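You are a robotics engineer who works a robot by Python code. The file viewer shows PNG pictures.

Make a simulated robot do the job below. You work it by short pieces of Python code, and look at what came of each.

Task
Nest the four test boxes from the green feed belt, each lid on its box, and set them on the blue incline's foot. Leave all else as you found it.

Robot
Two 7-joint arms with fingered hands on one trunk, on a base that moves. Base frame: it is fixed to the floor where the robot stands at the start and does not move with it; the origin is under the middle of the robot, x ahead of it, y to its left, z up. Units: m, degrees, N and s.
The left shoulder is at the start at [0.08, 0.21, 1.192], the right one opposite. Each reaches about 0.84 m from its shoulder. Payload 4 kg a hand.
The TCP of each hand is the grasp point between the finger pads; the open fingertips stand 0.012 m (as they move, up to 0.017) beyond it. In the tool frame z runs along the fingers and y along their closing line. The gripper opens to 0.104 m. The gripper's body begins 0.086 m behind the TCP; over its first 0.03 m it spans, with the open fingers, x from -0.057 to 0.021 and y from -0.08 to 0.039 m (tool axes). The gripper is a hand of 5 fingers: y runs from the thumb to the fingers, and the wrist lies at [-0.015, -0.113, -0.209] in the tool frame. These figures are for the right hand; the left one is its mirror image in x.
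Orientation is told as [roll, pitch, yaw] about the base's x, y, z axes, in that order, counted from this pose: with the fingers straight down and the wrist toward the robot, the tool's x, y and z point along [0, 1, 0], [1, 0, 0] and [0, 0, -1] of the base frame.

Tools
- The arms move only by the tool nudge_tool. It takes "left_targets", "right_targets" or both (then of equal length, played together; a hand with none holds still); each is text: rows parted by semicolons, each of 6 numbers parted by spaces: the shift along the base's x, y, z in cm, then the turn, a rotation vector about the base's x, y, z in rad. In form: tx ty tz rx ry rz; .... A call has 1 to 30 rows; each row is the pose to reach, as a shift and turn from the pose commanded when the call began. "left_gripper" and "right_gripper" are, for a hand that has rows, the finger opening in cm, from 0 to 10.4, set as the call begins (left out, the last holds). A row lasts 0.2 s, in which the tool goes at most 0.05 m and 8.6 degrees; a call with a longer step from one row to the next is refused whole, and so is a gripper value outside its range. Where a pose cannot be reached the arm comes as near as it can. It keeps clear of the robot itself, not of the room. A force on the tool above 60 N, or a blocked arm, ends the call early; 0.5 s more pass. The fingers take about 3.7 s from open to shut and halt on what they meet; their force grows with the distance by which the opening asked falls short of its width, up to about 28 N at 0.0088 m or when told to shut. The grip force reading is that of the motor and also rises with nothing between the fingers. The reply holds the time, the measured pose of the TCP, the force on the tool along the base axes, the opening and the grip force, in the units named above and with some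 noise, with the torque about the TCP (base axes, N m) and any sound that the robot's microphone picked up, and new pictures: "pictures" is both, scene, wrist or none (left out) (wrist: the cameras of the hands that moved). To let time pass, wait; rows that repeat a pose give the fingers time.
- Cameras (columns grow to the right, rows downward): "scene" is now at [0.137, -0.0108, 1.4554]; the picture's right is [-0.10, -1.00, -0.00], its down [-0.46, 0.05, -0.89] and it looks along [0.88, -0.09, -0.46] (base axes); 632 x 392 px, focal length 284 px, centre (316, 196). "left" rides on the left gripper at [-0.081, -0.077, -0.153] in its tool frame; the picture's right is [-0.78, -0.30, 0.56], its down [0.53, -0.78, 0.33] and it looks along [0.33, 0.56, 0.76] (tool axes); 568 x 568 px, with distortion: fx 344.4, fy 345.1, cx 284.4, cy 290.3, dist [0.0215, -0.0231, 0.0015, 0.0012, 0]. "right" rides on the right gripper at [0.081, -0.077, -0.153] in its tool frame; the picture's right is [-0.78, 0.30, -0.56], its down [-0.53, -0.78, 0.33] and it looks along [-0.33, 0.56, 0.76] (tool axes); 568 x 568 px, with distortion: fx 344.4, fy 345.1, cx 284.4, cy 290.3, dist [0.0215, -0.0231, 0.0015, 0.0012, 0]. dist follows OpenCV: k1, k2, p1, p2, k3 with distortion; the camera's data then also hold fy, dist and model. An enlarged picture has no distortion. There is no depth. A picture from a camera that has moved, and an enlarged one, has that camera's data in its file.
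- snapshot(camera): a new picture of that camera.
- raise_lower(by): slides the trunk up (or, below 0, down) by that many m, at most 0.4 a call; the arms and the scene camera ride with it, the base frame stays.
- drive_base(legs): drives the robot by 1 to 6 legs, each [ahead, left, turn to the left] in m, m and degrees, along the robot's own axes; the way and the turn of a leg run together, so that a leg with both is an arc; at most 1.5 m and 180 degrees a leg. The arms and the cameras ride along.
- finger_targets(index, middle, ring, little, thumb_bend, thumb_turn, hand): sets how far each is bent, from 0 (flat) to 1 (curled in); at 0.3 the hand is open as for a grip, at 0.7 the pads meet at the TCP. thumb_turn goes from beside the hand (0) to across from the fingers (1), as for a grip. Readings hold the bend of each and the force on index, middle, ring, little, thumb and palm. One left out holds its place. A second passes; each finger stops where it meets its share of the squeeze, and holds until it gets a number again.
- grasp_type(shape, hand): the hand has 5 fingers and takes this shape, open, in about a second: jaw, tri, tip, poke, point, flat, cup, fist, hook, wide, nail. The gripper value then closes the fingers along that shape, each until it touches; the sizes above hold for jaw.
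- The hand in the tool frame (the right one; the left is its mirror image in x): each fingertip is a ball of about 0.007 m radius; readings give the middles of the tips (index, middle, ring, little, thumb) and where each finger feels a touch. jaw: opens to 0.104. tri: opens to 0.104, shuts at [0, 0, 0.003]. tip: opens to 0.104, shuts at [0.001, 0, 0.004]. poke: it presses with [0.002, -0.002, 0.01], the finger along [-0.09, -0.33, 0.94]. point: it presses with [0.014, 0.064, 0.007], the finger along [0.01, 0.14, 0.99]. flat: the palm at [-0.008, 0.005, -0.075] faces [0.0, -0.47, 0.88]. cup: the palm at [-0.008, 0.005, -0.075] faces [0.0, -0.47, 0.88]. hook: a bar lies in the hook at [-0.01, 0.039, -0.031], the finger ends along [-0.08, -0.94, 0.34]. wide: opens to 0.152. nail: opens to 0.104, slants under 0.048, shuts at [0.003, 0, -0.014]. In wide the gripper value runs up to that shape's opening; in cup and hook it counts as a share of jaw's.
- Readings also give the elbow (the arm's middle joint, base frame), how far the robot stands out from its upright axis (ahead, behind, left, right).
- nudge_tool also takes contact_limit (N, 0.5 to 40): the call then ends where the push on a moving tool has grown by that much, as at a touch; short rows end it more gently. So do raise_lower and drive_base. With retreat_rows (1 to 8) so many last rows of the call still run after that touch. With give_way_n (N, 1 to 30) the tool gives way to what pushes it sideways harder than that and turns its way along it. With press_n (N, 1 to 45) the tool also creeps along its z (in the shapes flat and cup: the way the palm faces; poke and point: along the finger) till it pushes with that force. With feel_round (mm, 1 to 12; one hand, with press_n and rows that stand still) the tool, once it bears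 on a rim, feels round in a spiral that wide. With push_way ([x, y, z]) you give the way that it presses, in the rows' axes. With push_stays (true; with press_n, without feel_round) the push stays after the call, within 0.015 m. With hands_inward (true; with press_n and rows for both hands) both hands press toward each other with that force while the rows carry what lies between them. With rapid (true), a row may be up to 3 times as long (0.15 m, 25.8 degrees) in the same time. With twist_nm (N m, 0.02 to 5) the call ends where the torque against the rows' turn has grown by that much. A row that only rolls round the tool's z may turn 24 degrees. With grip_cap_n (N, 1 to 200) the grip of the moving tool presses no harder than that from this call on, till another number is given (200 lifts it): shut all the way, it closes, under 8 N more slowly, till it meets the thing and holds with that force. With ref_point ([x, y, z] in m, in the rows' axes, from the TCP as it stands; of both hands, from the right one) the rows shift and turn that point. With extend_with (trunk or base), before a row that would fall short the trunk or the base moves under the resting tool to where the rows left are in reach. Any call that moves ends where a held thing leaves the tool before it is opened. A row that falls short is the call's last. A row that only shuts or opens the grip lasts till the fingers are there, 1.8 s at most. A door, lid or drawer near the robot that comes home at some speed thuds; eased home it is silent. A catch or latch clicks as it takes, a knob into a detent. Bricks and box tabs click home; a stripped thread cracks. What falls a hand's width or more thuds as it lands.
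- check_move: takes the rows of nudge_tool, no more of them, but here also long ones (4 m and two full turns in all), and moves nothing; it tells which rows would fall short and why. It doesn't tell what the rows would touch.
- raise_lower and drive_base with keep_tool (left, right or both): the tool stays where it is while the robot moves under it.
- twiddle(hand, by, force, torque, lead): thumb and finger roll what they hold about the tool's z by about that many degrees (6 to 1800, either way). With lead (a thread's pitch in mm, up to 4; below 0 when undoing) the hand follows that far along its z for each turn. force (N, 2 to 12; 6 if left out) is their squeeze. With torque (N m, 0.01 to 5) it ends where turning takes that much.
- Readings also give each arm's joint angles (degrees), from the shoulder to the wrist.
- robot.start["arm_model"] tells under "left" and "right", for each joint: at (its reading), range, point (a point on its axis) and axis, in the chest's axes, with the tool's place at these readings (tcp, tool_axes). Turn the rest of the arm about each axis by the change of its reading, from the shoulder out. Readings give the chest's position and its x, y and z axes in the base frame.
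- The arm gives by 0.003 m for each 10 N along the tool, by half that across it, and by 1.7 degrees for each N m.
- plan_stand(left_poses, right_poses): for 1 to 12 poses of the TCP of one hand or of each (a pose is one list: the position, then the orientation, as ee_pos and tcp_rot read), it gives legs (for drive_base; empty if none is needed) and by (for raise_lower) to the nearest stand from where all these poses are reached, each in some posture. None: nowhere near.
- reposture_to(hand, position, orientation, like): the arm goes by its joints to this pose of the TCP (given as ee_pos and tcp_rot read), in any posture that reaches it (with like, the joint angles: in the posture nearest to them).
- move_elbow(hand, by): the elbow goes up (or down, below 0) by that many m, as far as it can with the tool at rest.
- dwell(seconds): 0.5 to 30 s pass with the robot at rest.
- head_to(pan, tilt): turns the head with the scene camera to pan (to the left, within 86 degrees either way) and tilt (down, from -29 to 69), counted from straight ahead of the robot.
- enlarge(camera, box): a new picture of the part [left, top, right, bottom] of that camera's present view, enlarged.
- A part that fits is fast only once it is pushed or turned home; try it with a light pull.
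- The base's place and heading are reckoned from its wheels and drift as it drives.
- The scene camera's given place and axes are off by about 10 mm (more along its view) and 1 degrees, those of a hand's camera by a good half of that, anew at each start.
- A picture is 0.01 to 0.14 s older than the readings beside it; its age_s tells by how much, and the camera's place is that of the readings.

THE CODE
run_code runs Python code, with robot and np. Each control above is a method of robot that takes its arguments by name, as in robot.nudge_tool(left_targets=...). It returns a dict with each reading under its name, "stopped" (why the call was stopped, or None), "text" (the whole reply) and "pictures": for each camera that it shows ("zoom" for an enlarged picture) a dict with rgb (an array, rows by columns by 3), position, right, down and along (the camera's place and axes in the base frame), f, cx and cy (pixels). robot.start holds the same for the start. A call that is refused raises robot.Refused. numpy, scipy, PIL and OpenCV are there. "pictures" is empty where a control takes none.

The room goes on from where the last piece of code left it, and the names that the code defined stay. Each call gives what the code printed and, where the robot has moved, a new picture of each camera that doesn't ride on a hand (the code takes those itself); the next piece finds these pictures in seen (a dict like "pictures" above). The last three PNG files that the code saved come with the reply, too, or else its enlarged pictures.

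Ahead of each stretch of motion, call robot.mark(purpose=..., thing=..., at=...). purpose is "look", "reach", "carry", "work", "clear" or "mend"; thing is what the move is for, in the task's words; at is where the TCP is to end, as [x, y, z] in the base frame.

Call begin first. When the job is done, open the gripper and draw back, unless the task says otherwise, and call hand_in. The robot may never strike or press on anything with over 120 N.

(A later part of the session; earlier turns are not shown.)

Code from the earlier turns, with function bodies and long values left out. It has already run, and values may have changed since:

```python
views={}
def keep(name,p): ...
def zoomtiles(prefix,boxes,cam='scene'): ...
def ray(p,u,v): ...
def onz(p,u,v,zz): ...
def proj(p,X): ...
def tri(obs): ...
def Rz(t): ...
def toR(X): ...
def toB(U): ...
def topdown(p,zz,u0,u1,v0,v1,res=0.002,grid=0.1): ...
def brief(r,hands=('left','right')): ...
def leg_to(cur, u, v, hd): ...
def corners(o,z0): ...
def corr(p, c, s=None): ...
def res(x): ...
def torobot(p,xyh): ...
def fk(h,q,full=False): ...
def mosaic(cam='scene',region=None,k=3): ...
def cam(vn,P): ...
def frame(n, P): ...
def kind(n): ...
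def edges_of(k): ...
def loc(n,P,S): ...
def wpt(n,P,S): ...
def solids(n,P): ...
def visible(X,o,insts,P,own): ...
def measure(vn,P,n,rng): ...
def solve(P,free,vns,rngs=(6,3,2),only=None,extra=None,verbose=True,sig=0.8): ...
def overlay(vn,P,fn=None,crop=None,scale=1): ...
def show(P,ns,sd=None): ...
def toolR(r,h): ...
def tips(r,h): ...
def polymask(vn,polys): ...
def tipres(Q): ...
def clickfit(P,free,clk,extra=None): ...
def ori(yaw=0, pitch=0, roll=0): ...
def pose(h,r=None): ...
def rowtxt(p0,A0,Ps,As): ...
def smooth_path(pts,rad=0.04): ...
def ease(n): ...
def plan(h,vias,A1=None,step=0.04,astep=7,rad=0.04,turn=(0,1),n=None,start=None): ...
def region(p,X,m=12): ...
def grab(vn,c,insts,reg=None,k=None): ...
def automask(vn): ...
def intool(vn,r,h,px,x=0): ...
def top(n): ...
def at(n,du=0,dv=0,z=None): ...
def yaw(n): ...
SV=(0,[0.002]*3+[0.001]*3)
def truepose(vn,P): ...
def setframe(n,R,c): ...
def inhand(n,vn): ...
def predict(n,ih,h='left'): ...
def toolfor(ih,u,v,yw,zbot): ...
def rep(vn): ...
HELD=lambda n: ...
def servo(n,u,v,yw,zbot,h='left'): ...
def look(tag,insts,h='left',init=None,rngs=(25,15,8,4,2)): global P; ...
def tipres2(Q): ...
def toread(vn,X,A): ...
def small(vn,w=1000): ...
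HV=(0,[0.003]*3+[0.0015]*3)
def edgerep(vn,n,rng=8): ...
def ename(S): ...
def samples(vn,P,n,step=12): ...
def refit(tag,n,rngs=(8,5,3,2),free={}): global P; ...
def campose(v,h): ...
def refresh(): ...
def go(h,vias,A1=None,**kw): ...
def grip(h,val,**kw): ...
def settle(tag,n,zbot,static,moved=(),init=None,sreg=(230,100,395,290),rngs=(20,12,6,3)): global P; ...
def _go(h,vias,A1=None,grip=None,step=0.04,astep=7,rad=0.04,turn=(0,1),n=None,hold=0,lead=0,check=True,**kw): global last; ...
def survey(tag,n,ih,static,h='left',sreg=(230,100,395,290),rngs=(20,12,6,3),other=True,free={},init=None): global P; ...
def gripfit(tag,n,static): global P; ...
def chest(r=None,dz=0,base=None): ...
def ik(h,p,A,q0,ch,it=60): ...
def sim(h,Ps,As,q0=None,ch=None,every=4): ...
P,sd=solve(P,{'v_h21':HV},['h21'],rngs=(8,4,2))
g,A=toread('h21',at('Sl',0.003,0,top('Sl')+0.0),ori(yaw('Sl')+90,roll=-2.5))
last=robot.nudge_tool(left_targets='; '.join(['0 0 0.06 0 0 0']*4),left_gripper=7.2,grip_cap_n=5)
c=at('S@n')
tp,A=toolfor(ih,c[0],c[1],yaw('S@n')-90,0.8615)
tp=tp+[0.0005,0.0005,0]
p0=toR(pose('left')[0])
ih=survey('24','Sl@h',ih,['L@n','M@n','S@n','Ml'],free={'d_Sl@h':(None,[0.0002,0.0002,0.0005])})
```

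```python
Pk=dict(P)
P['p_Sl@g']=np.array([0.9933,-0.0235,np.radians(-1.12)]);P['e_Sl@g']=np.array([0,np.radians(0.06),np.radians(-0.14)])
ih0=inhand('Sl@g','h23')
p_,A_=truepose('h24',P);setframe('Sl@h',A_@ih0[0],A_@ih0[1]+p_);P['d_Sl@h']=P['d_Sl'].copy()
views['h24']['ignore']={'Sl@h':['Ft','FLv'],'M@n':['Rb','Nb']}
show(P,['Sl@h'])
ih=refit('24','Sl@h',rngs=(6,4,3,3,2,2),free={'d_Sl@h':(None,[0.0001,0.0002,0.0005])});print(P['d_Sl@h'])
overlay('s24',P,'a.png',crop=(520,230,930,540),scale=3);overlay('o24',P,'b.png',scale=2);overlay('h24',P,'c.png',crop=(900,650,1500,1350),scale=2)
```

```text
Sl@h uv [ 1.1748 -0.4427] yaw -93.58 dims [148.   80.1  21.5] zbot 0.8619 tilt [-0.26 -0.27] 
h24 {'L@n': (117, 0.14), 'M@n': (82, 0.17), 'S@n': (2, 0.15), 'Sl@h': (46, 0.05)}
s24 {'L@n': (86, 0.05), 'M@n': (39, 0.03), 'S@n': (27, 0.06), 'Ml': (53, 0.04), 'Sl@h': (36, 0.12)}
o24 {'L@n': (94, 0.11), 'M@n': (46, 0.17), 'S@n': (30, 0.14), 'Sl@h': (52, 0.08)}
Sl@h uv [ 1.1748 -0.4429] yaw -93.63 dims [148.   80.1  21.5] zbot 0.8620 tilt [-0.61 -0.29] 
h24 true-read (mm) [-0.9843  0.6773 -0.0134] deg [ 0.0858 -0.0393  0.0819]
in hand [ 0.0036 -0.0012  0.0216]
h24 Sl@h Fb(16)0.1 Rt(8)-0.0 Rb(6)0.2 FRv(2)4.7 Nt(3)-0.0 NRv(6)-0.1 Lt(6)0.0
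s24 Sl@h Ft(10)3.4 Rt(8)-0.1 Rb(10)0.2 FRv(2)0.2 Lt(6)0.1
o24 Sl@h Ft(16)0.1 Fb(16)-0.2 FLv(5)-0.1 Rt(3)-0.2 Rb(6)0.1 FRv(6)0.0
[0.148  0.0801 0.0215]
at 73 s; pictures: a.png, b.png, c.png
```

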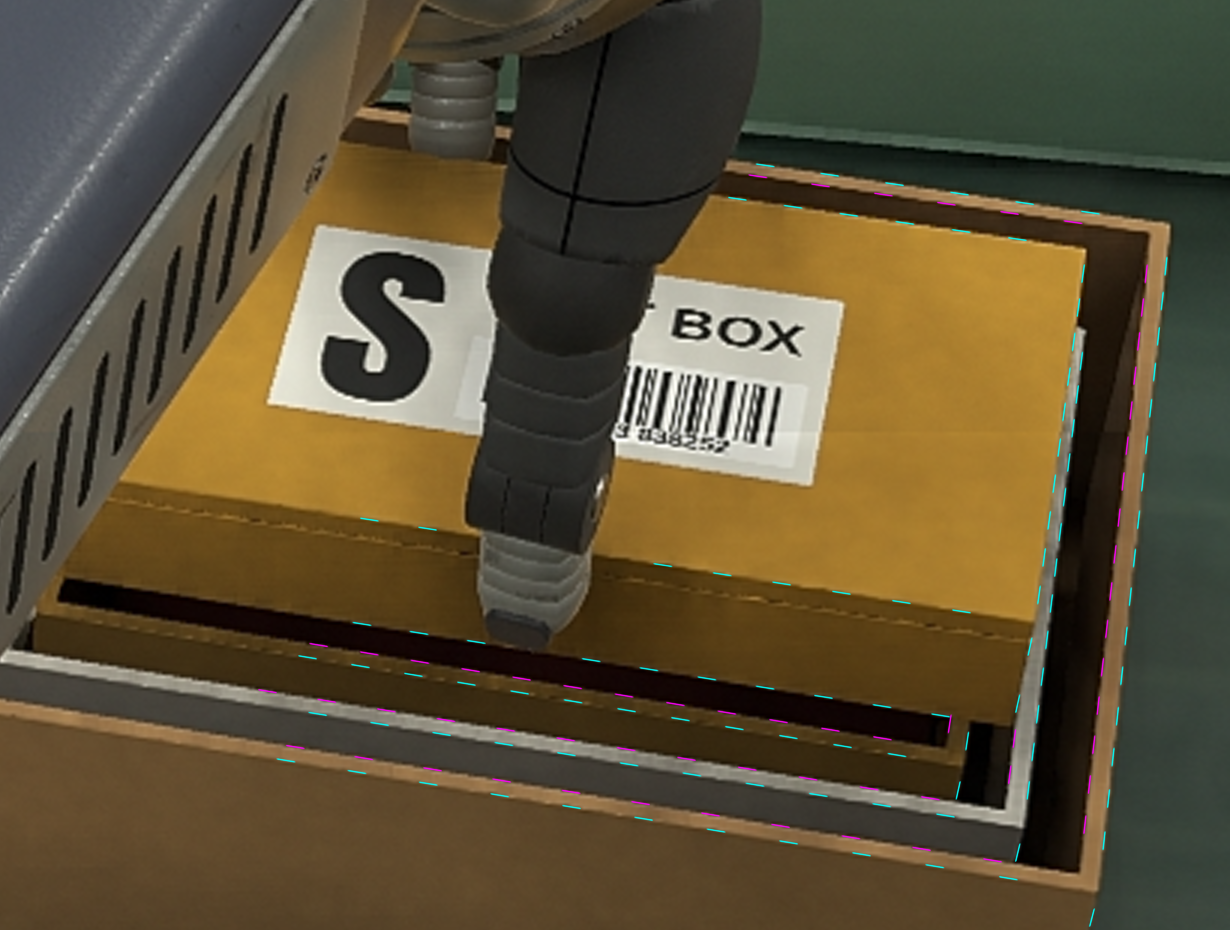

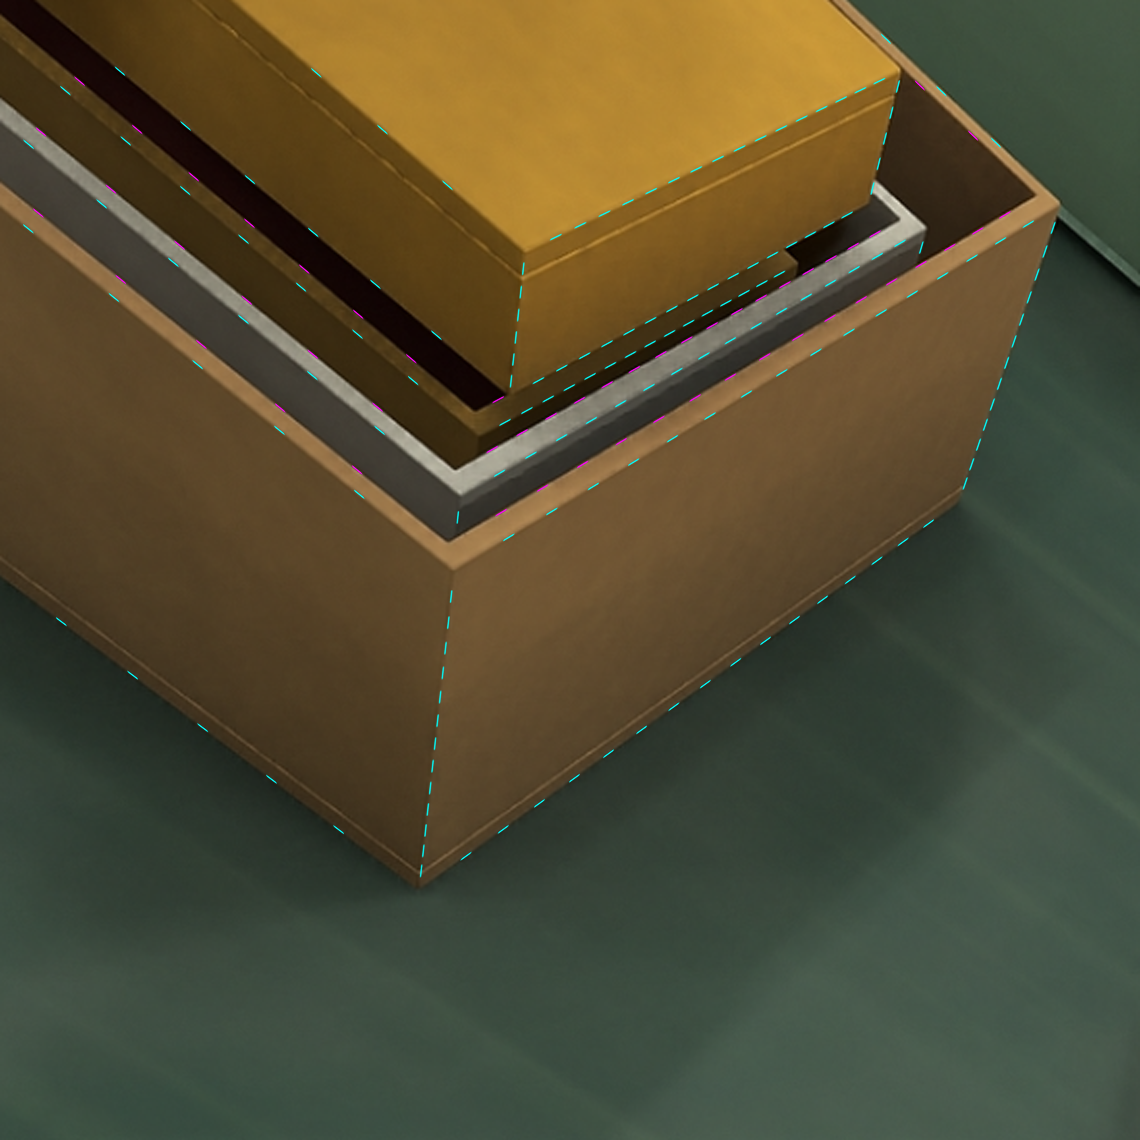

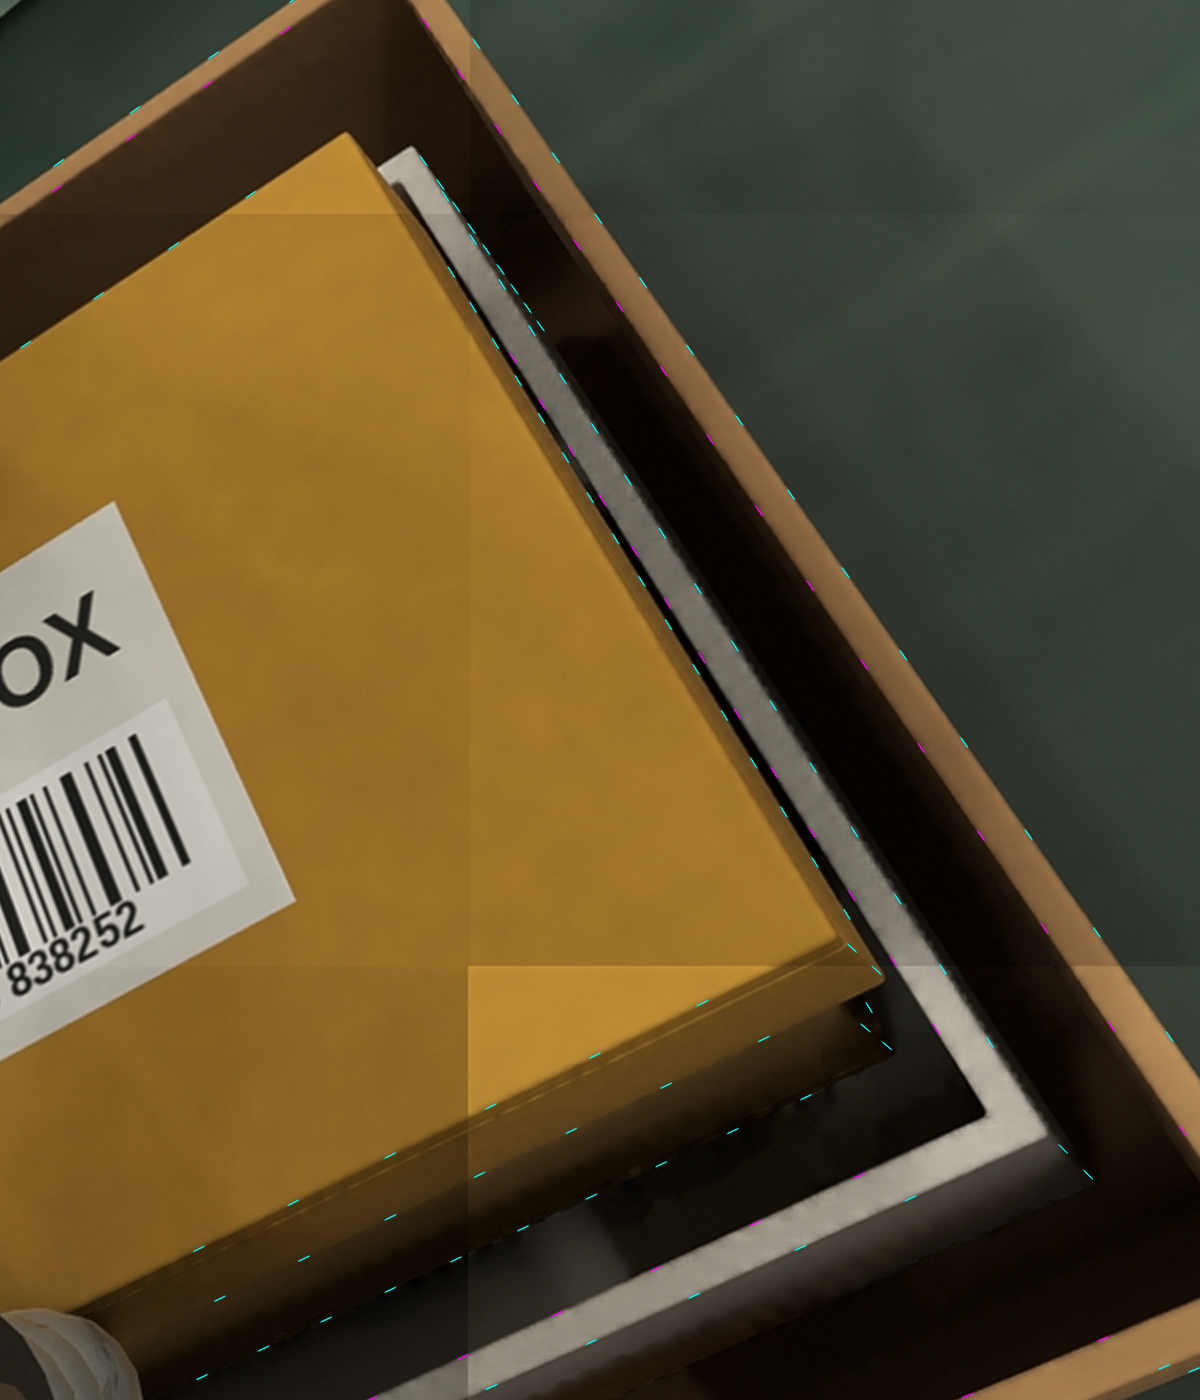

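```python
def survey(tag,n,ih,static,h='left',sreg=(230,100,395,290),other=True,free={},ignore={},rngs=(6,4,3,2,2),pics=True):
    global P
    vs=['h'+tag,'s'+tag]
    grab('h'+tag,h,static+[n]);grab('s'+tag,'scene',static+[n],sreg);views['h'+tag]['ignore']={'M@n':['Rb','Nb'],'S@n':['Rb','Nb'],**ignore}
    P['v_h'+tag]=np.zeros(6)
    p0,A=truepose('h'+tag,P);setframe(n,A@ih[0],A@ih[1]+p0)
    P,sd=solve(P,{'v_h'+tag:HV},vs[:1],rngs=(20,12,6,3,2),only=static,verbose=False)
    p0,A=truepose('h'+tag,P);setframe(n,A@ih[0],A@ih[1]+p0);print('by hand camera alone:');show(P,[n])
    fr={'v_h'+tag:HV,'v_s'+tag:SV,**HELD(n),**free}
    P,sd=solve(P,{'v_s'+tag:SV},['s'+tag],rngs=(5,3),only=static,verbose=False)
    if other:
        grab('o'+tag,'right',static+[n],(0,0,190,190));vs.append('o'+tag);fr['v_o'+tag]=HV
        P,sd=solve(P,{'v_o'+tag:HV},['o'+tag],rngs=(14,8,4),only=static,verbose=False)
    P,sd=solve(P,fr,vs,rngs=rngs)
    show(P,[n]+[k[2:] for k in free if k[0]=='p']);ih=inhand(n,'h'+tag);print('in hand',ih[1],'top z in tool %.4f'%(ih[1][2]-P['d_'+kind(n)][2]))
    if pics: small('h'+tag);overlay('s'+tag,P,crop=(480,230,930,560),scale=2);overlay('o'+tag,P) if other else None
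    for vn in vs: edgerep(vn,n,5)
    return ih
IG={'Sl@h':['Ft','FLv','FRv']}
c=at('S@n');tp,A=servo('Sl@h',c[0],c[1],yaw('S@n')-90,top('S@n')+0.002)
p0=toR(pose('left')[0])
go('left',[[tp[0],tp[1],p0[2]-0.003],tp],A,step=0.004,turn=(0,0.5),rad=0.002,hold=2)
ih=survey('25','Sl@h',ih,['L@n','M@n','S@n','Ml'],ignore=IG);print(c)
```

```text
t 74.5 stopped: None base [0.595, -0.2639, 21.0] chest [0.5974, -0.2636, 1.1909]
left pos [1.2568, -0.0009, 0.8736] room [ 1.1753 -0.4451  0.8736] rot [-2.0, 0.5, 16.8] F [0.2, 0.3, 0.5] T [-0.01, 0.0, -0.01] gap 0.0756 grip 5.0 ff [2.1, 1.5, 1.0, 0.0, 4.5, 0.0] elbow(room) [ 0.7888 -0.309   1.0263] q [-16.0, 61.1, -7.3, 36.1, -2.7, -61.4, 18.5]
   left_mean force : [-0.18, 0.1, 0.08]
   left_touch : [[-0.0054, 0.0394, 0.0046], [0.011, 0.0396, 0.0041], [0.0285, 0.0407, -0.0001], None, [0.0004, -0.0401, 0.0019]]
   right_mean force : [0.04, -0.03, 0.01]
   left joints allow a turn about the tool's z of : [50.0, -40.0]
settled [ 1.174  -0.444   0.8734] miss mm [-2.42  1.38  0.47] deg [ 0.04 -0.09  0.16]
by hand camera alone:
Sl@h uv [ 1.1733 -0.4409] yaw -93.64 dims [148.   80.1  21.5] zbot 0.8512 tilt [-0.05 -0.14] 
h25 {'L@n': (122, 0.14), 'M@n': (91, 0.14), 'S@n': (1, 0.86), 'Sl@h': (47, 0.12)}
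s25 {'L@n': (86, 0.07), 'M@n': (49, 0.06), 'S@n': (1, 0.04), 'Ml': (54, 0.03), 'Sl@h': (35, 0.07)}
o25 {'L@n': (95, 0.14), 'M@n': (47, 0.28), 'Sl@h': (38, 0.1)}
Sl@h uv [ 1.1733 -0.4408] yaw -93.66 dims [148.   80.1  21.5] zbot 0.8512 tilt [-0.11 -0.07] 
in hand [ 0.0037 -0.0013  0.0216] top z in tool 0.0001
h25 Sl@h Fb(16)0.2 Rt(8)-0.0 Rb(7)0.5 Nt(3)0.1 NRv(6)-0.2 Lt(7)0.1
s25 Sl@h Ft(10)-0.2 Rt(7)-0.0 Rb(10)0.0 FRv(2)-0.0 Lt(6)0.1
o25 Sl@h Ft(16)0.0 FLv(4)-0.3 Rt(5)-0.1 Rb(6)-0.1 FRv(5)-0.3 Lt(2)0.2
[ 1.1741 -0.4416  0.8493]
at 75 s; pictures: scene, ov_h25.png, ov_s25.png, ov_o25.png
```

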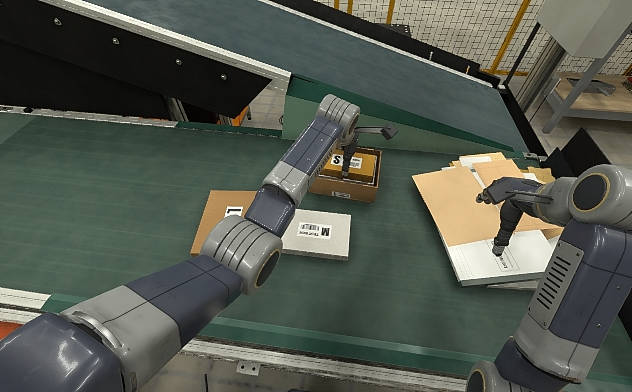

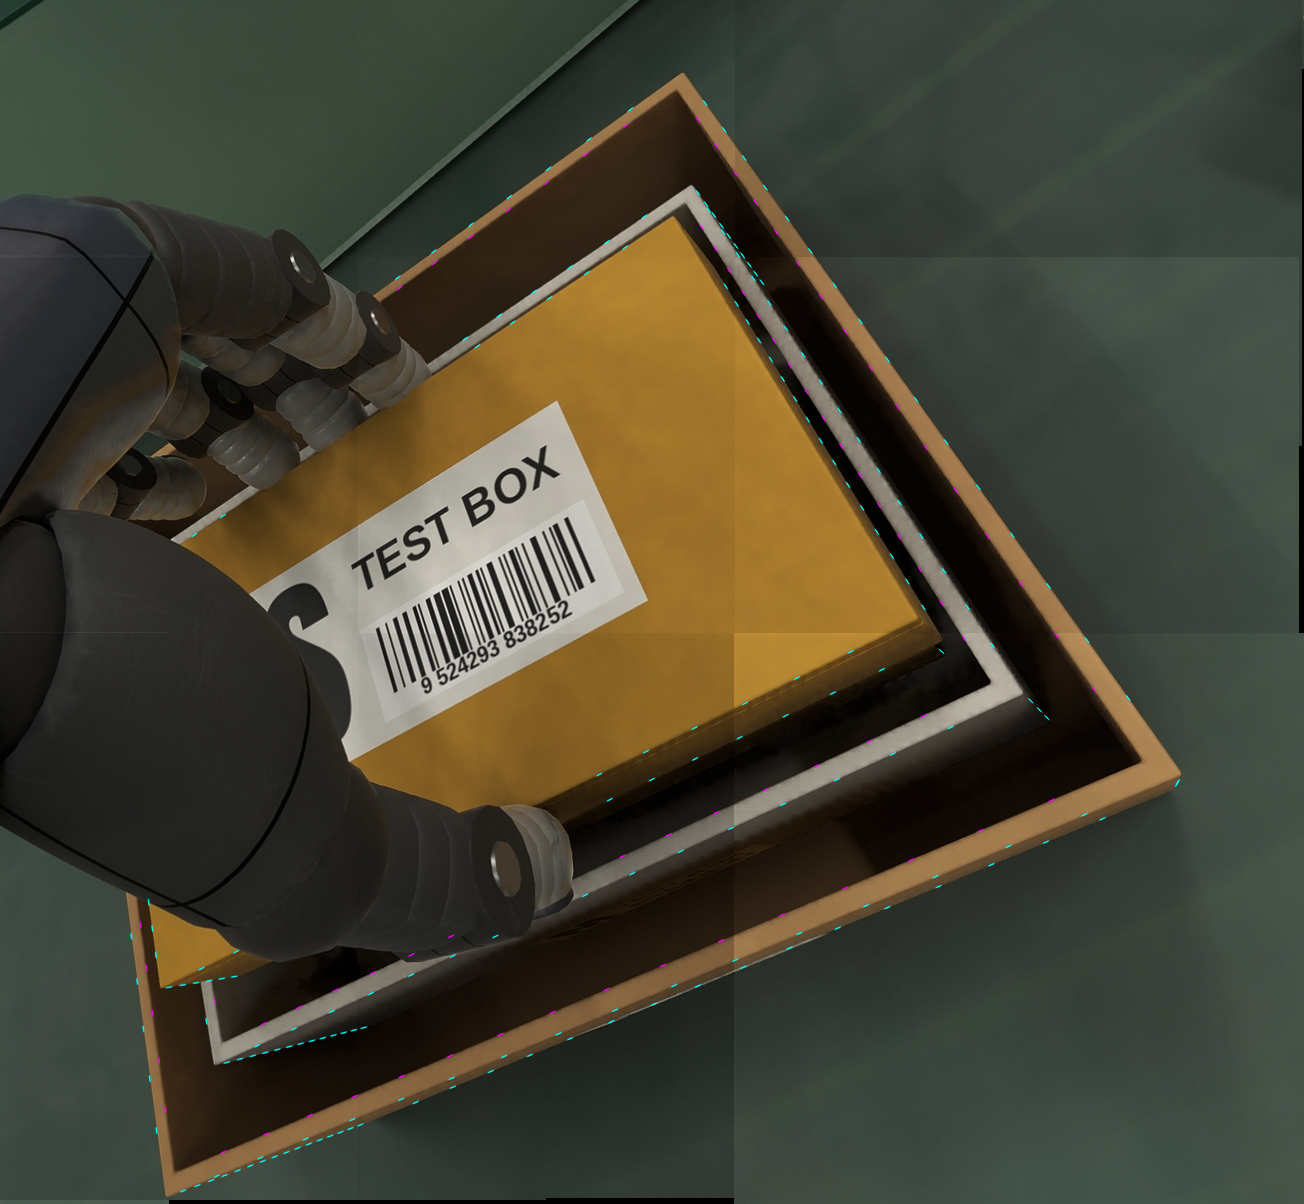

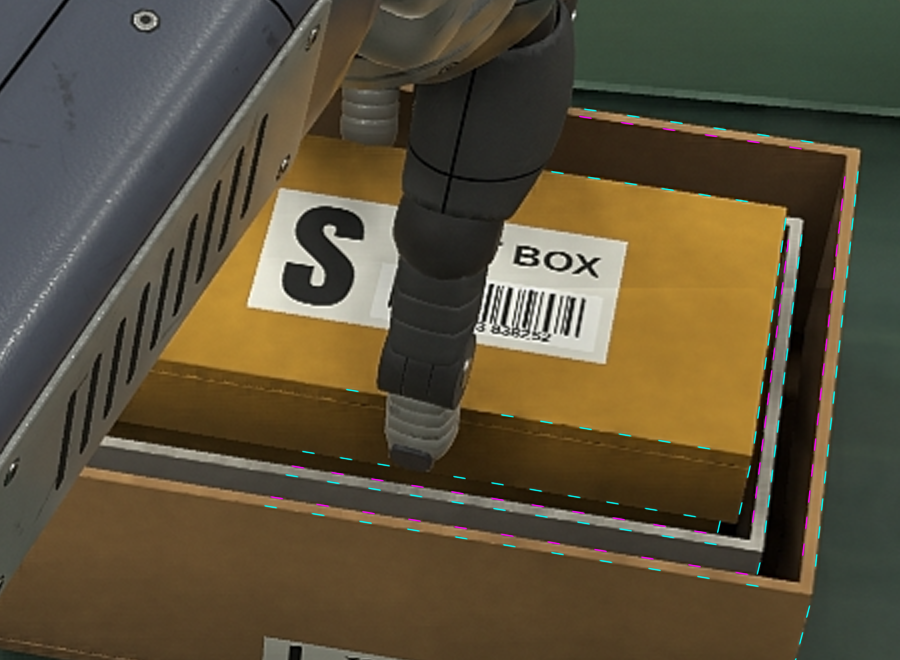

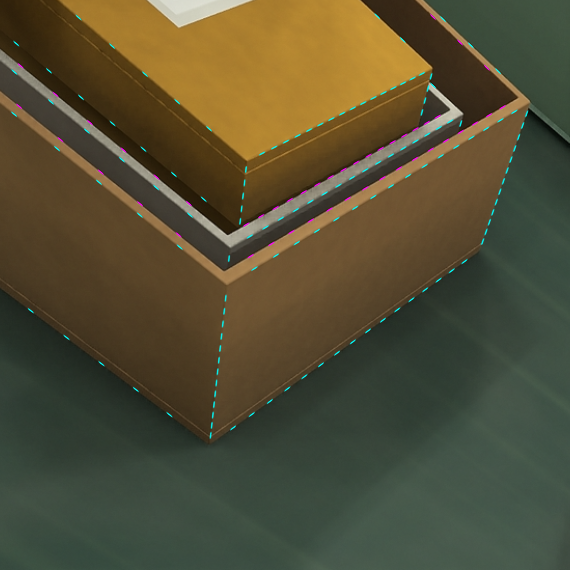

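```python
def rel(h,rows,**kw):
    global last
    txt='; '.join(' '.join('%.4f'%t for t in np.r_[toB(np.array(r_[:3],float))/10,np.radians(toB(np.array(r_[3:6],float))) if len(r_)>3 else np.zeros(3)]) for r_ in rows)
    last=robot.nudge_tool(**{h+'_targets':txt},**kw);brief(last,[h]);refresh()
d=(c[:2]-P['p_Sl@h'][:2])*1000*0.9
rel('left',[[*d,-0.4],[*d,-1.2],[*d,-2.6],[*d,-4.2],[*d,-5.8],[*d,-5.8]],contact_limit=3)
ih=survey('26','Sl@h',ih,['L@n','M@n','S@n','Ml'],ignore=IG);print(c)
```

```text
t 75.9 stopped: None base [0.595, -0.2639, 21.0] chest [0.5974, -0.2636, 1.1909]
left pos [1.2576, -0.0004, 0.8679] room [ 1.1763 -0.4449  0.8679] rot [-2.0, 0.5, 16.8] F [-0.2, 0.2, 0.0] T [0.01, -0.01, 0.01] gap 0.0756 grip 5.6 ff [2.1, 1.5, 0.9, 0.0, 4.5, 0.0] elbow(room) [ 0.787  -0.31    1.0297] q [-15.9, 61.0, -7.3, 35.1, -2.7, -60.4, 18.6]
   left_touch : [[-0.0059, 0.0401, 0.0035], [0.0112, 0.0402, 0.0039], [0.0277, 0.0406, -0.0004], None, [-0.0001, -0.0395, 0.0028]]
   left joints allow a turn about the tool's z of : [50.0, -40.0]
by hand camera alone:
Sl@h uv [ 1.1742 -0.4405] yaw -93.66 dims [148.   80.1  21.5] zbot 0.8455 tilt [-0.14 -0.05] 
h26 {'L@n': (120, 0.16), 'M@n': (100, 0.17), 'S@n': (1, 0.64), 'Sl@h': (47, 0.15)}
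s26 {'L@n': (86, 0.06), 'M@n': (55, 0.04), 'Ml': (54, 0.04), 'Sl@h': (26, 0.07)}
o26 {'L@n': (95, 0.14), 'M@n': (47, 0.25), 'Sl@h': (29, 0.06)}
Sl@h uv [ 1.1743 -0.4405] yaw -93.66 dims [148.   80.1  21.5] zbot 0.8454 tilt [-0.11 -0.08] 
in hand [ 0.0037 -0.0012  0.0216] top z in tool 0.0001
h26 Sl@h Fb(16)0.3 Rt(8)0.0 Rb(7)0.5 Nt(3)-0.0 NRv(6)-0.2 Lt(7)0.1
s26 Sl@h Ft(10)-0.0 Rt(8)-0.1 FRv(2)0.0 Lt(6)3.5
o26 Sl@h Ft(16)0.0 FLv(3)-0.2 Rt(5)-0.0 FRv(3)0.0 Lt(2)1.0
[ 1.1741 -0.4416  0.8493]
at 76 s; pictures: scene, ov_h26.png, ov_s26.png, ov_o26.png
```

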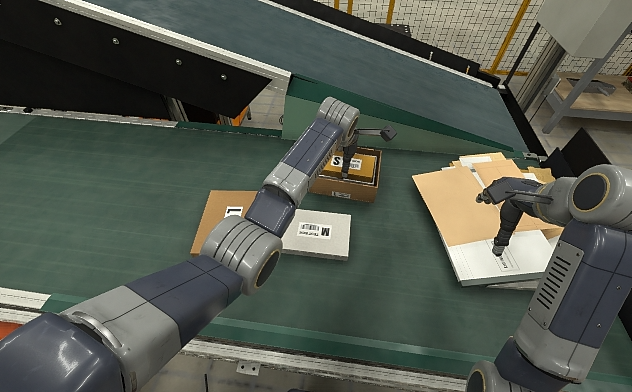

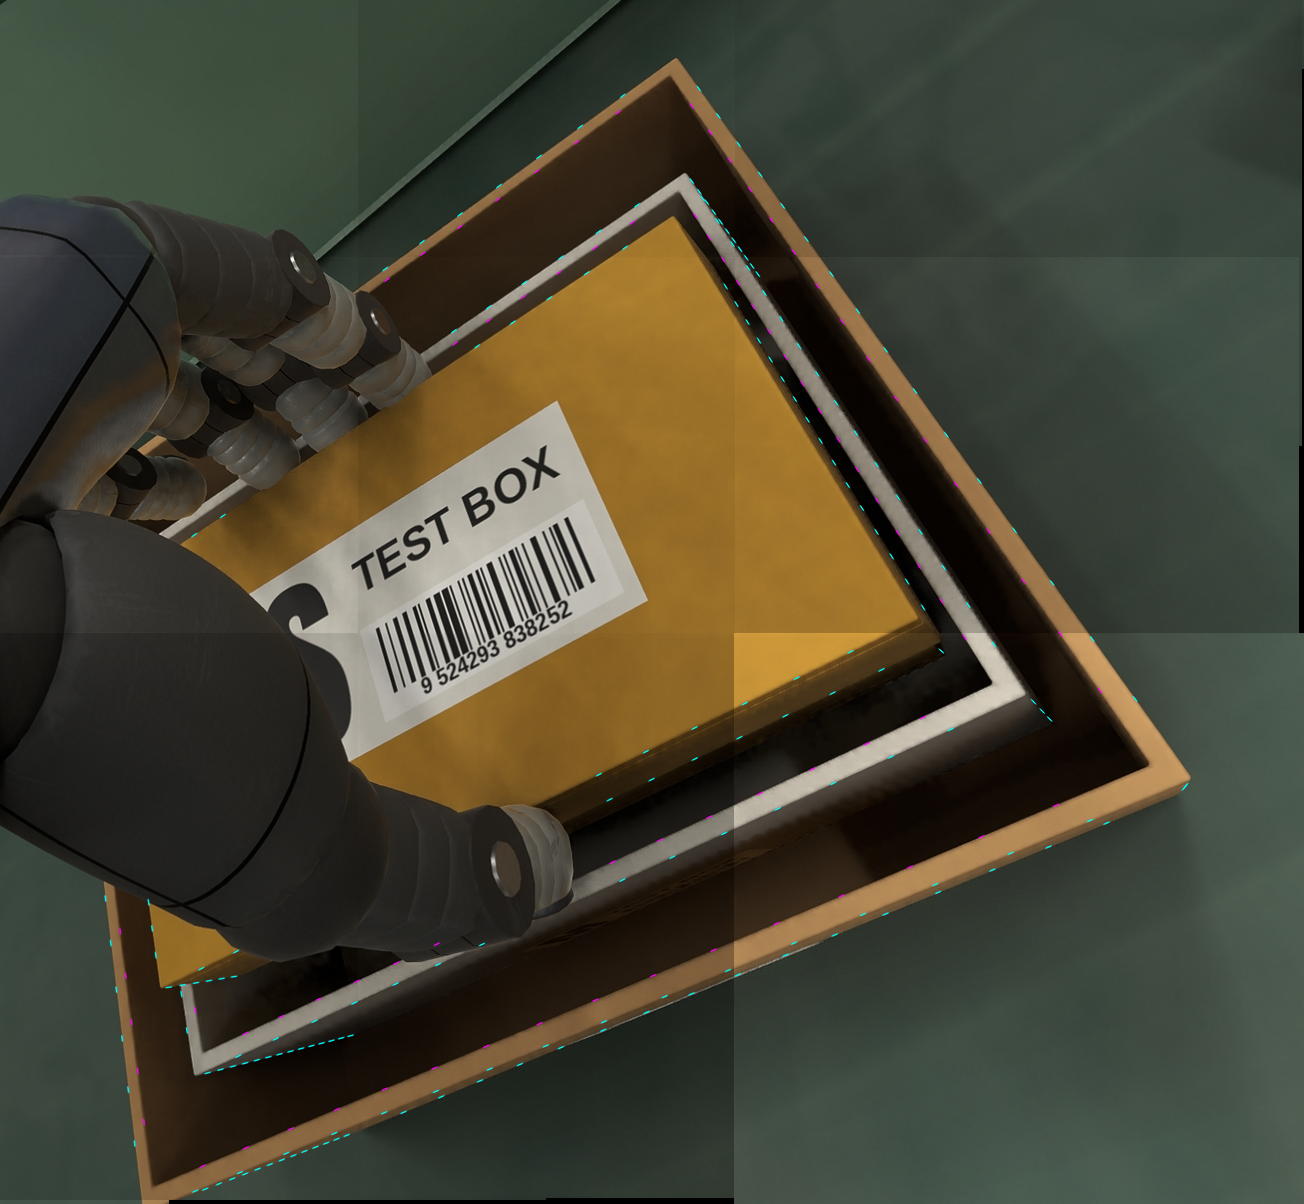

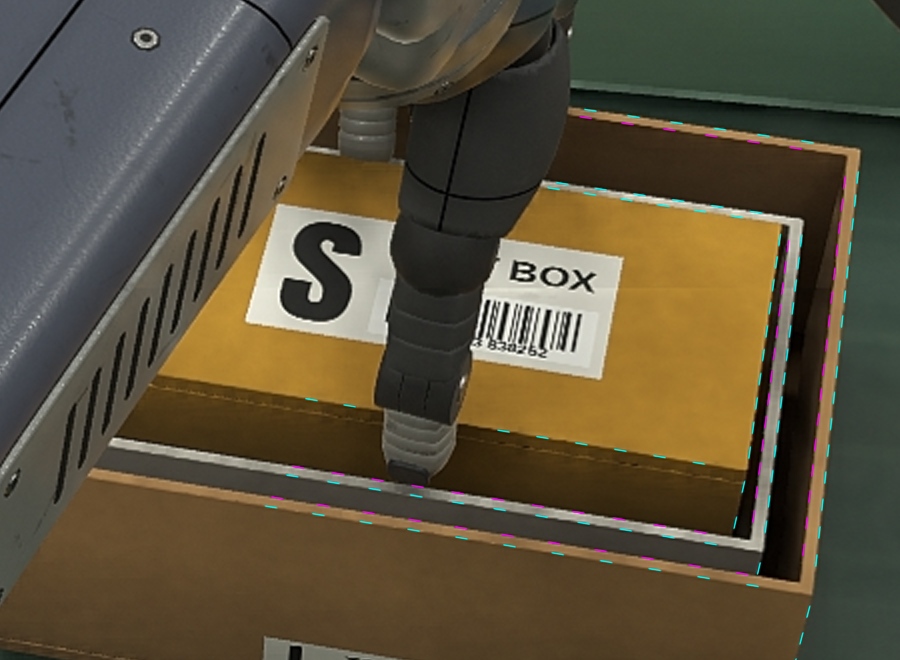

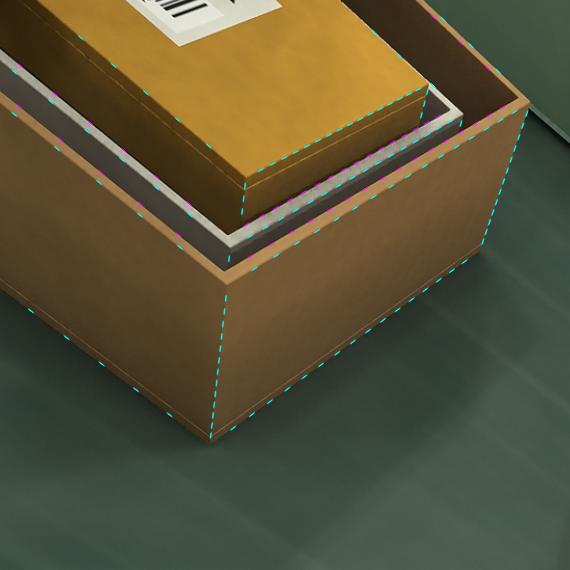

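```python
robot.mark(purpose='clear',thing='lid of test box S',at=list(last['left_ee_pos']))
grip('left',8.35,n=2)
P['p_Sl@n']=P['p_Sl@h'].copy()
settle('27','Sl@n',top('S@n')+0.004-0.0215,['L@n','M@n','Ml'],moved=['M@n'])
print('lid top over S rim',top('Sl@n')-top('S@n'),'below M rim',top('M@n')-top('Sl@n'))
overlay('s27',P,crop=(480,230,930,560),scale=2);overlay('o27',P)
```

```text
t 77.2 stopped: None base [0.595, -0.2639, 21.0] chest [0.5973, -0.2636, 1.1909]
left pos [1.2577, -0.0005, 0.8682] room [ 1.1763 -0.445   0.8682] rot [-2.0, 0.5, 16.8] F [-0.9, 0.3, 0.6] T [0.02, 0.0, 0.0] gap 0.0819 grip 0.0 ff [0.1, 0.1, 0.0, 0.0, 0.1, 0.0] elbow(room) [ 0.787  -0.31    1.0297] q [-16.0, 61.0, -7.4, 35.1, -2.7, -60.4, 18.6]
   left_mean force : [0.08, 0.18, -0.17]
   right_mean force : [0.1, 0.16, 0.24]
   left joints allow a turn about the tool's z of : [50.0, -40.0]
[[-0.0056, 0.0486, 0.004], [0.0112, 0.0485, 0.0046], [0.0267, 0.0494, 0.0001], [0.042, 0.0491, -0.0147], [-0.0007, -0.05, 0.0028]]
settled [ 1.1762 -0.4431  0.8681]
h27 {'L@n': (120, 0.14), 'M@n': (132, 0.14), 'Sl@n': (73, 0.08)}
s27 {'L@n': (86, 0.06), 'M@n': (58, 0.05), 'Ml': (54, 0.04), 'Sl@n': (25, 0.04)}
o27 {'L@n': (95, 0.11), 'M@n': (54, 0.15), 'Sl@n': (21, 0.06)}
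Sl@n uv [ 1.1744 -0.4407] yaw -93.80 dims [148.   80.1  21.5] zbot 0.8318 tilt [-0.08  0.  ] 
M@n uv [ 1.1747 -0.4406] yaw -3.19 dims [107.6 159.7  51.3] zbot 0.8050 tilt [-0.07 -0.09] 
h27 true-read (mm) [-0.6906 -0.6079 -0.6474] deg [-0.0126 -0.1143  0.0225]
h27 Sl@n Ft(16)0.1 Fb(15)0.0 FLv(4)-0.4 Rt(8)-0.0 Rb(8)0.1 FRv(2)0.9 Nt(1)-0.1 NRv(6)-0.1 Lt(14)0.0
s27 Sl@n Ft(10)-0.1 Rt(8)0.0 FRv(1)-0.1 Lt(6)-0.0
o27 Sl@n Ft(10)-0.0 Rt(7)0.0 Lt(4)0.0
lid top over S rim 0.004034555855993216 below M rim 0.003052140196815767
at 77 s; pictures: scene, ov_h27.png, ov_s27.png, ov_o27.png
```

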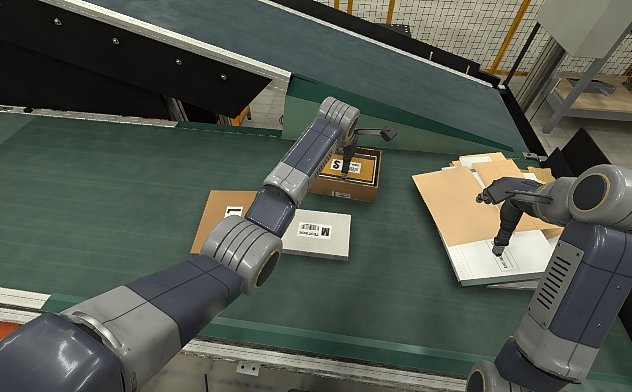

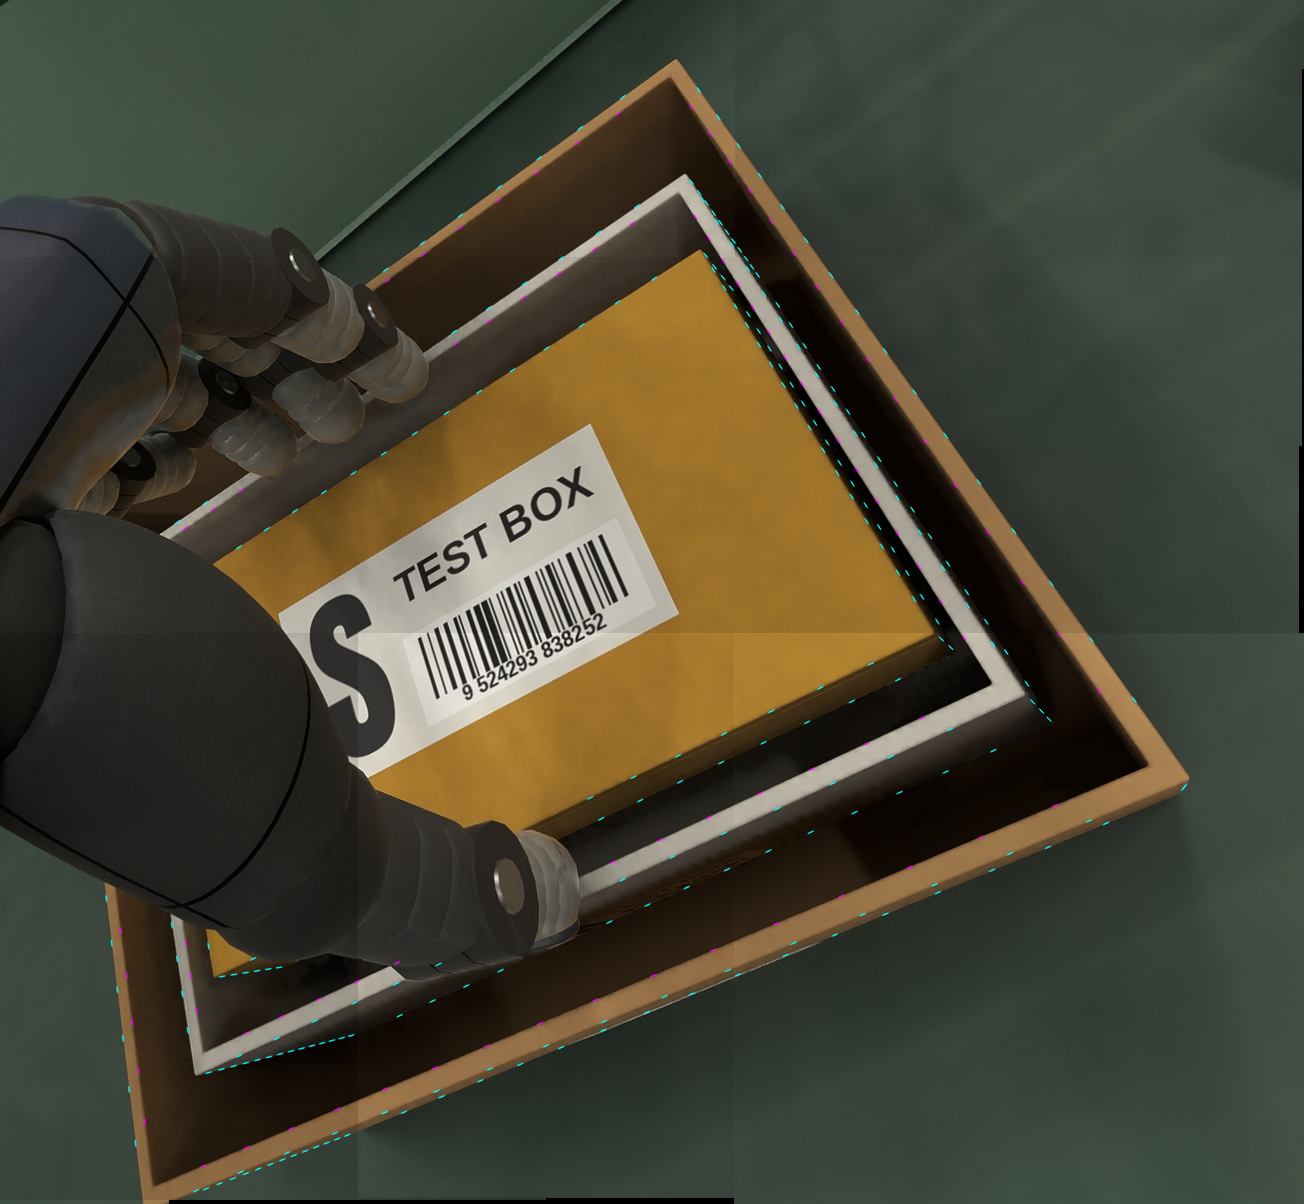

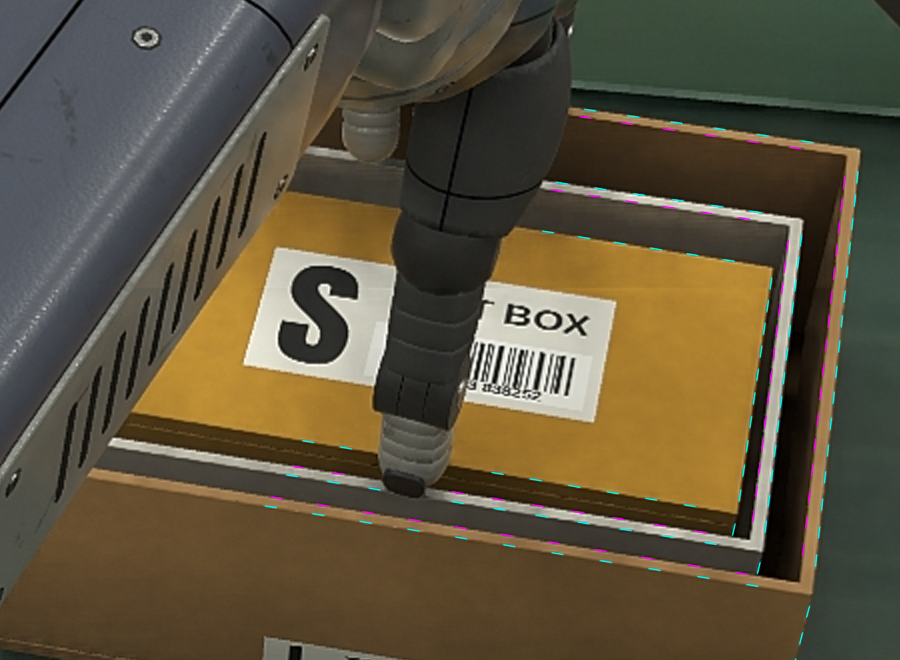

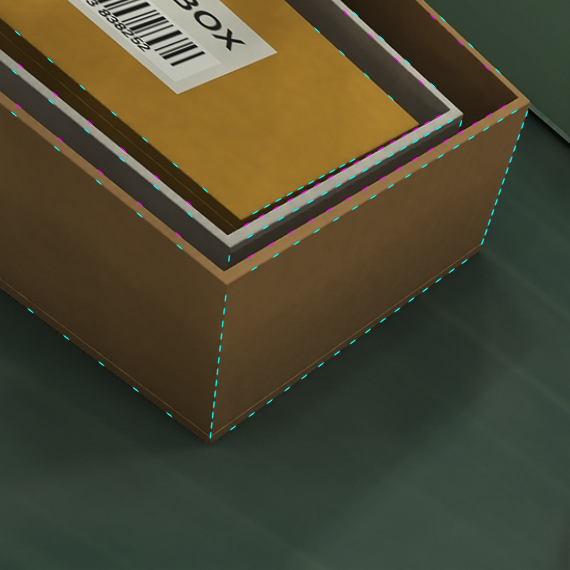

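```python
g=at('Ml',0,-0.003,top('Ml')+0.018)
p0=toR(pose('left')[0]);AMl=ori(yaw('Ml'),pitch=-0.7,roll=-2.5)
robot.mark(purpose='reach',thing='lid of test box M',at=toB(at('Ml')).tolist())
txt,Ps,As=plan('left',[p0+[0,0,0.035],[g[0]+0.01,g[1],0.895],g],AMl,turn=(0.1,0.9),rad=0.03,step=0.035)
rows=txt.split('; ')[1:];rows.append(rows[-1]);print(rows[:3])
assert 'every row' in robot.check_move(left_targets='; '.join(rows))['text']
last=robot.nudge_tool(left_targets='; '.join(rows),left_gripper=12.8);brief(last,['left']);refresh()
look('28',['Ml','L@n','M@n']);print(last['left_fingertips'])
g,A=toread('h28',at('Ml',0,-0.003,top('Ml')-0.0045),AMl)
go('left',[g],A,step=0.01,hold=1)
look('29',['Ml','L@n','M@n']);print(inhand('Ml','h29')[1]-[0,0,0.0215],last['left_fingertips'])
```

```text
['-0.9531 -0.0861 2.9915 -0.0001 -0.0008 0.0028', '-4.1996 -0.3793 3.3276 -0.0004 -0.0048 0.0178', '-7.6252 -0.6886 3.1869 -0.0008 -0.0091 0.0334']
t 80.1 stopped: None base [0.595, -0.2639, 21.0] chest [0.5962, -0.262, 1.1917]
left pos [1.0504, -0.0206, 0.8399] room [ 0.9753 -0.3906  0.8399] rot [-2.2, -0.5, 22.3] F [1.4, -0.1, 0.3] T [-0.01, 0.0, -0.01] gap 0.1277 grip 0.0 ff [0.1, 0.1, 0.0, 0.0, 0.1, 0.0] elbow(room) [ 0.6174 -0.2582  0.904 ] q [-14.4, 18.9, -9.2, 97.0, -10.5, -80.5, 24.4]
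   left joints allow a turn about the tool's z of : [200.0, -160.0]
h28 {'Ml': (64, 0.08), 'L@n': (141, 0.15), 'M@n': (127, 0.1)}
h28 true-read (mm) [-0.28    0.2849  0.6796] deg [-0.057  -0.0906  0.0526]
[[-0.0063, 0.0714, -0.0038], [0.0116, 0.0709, -0.0045], [0.0268, 0.0712, -0.0069], [0.0434, 0.0676, -0.0281], [0.0005, -0.0711, -0.005]]
t 81.1 stopped: None base [0.595, -0.2639, 21.0] chest [0.5962, -0.262, 1.1917]
left pos [1.0495, -0.0211, 0.8166] room [ 0.9743 -0.3907  0.8166] rot [-2.8, -0.9, 22.7] F [-1.4, -0.7, -1.0] T [0.0, 0.01, 0.02] gap 0.1277 grip 0.0 ff [0.0, 0.0, 0.0, 0.0, 0.1, 0.0] elbow(room) [ 0.606  -0.2589  0.8994] q [-14.5, 16.4, -9.3, 94.9, -11.4, -75.5, 26.1]
   left joints allow a turn about the tool's z of : [200.0, -160.0]
settled [ 0.9747 -0.3915  0.8153] miss mm [ 0.24 -1.5  -1.89] deg [-0.27 -0.3   0.38]
h29 {'Ml': (80, 0.06), 'L@n': (126, 0.13), 'M@n': (85, 0.14)}
h29 true-read (mm) [-0.9803  0.225   1.4263] deg [-0.0019  0.0076 -0.0078]
[ 0.0053  0.0003 -0.0059] [[-0.0063, 0.0714, -0.0038], [0.0116, 0.0709, -0.0045], [0.0268, 0.0712, -0.0069], [0.0434, 0.0676, -0.0281], [0.0005, -0.0711, -0.005]]
at 81 s; pictures: scene, ov_h28.png, ov_h29.png
```

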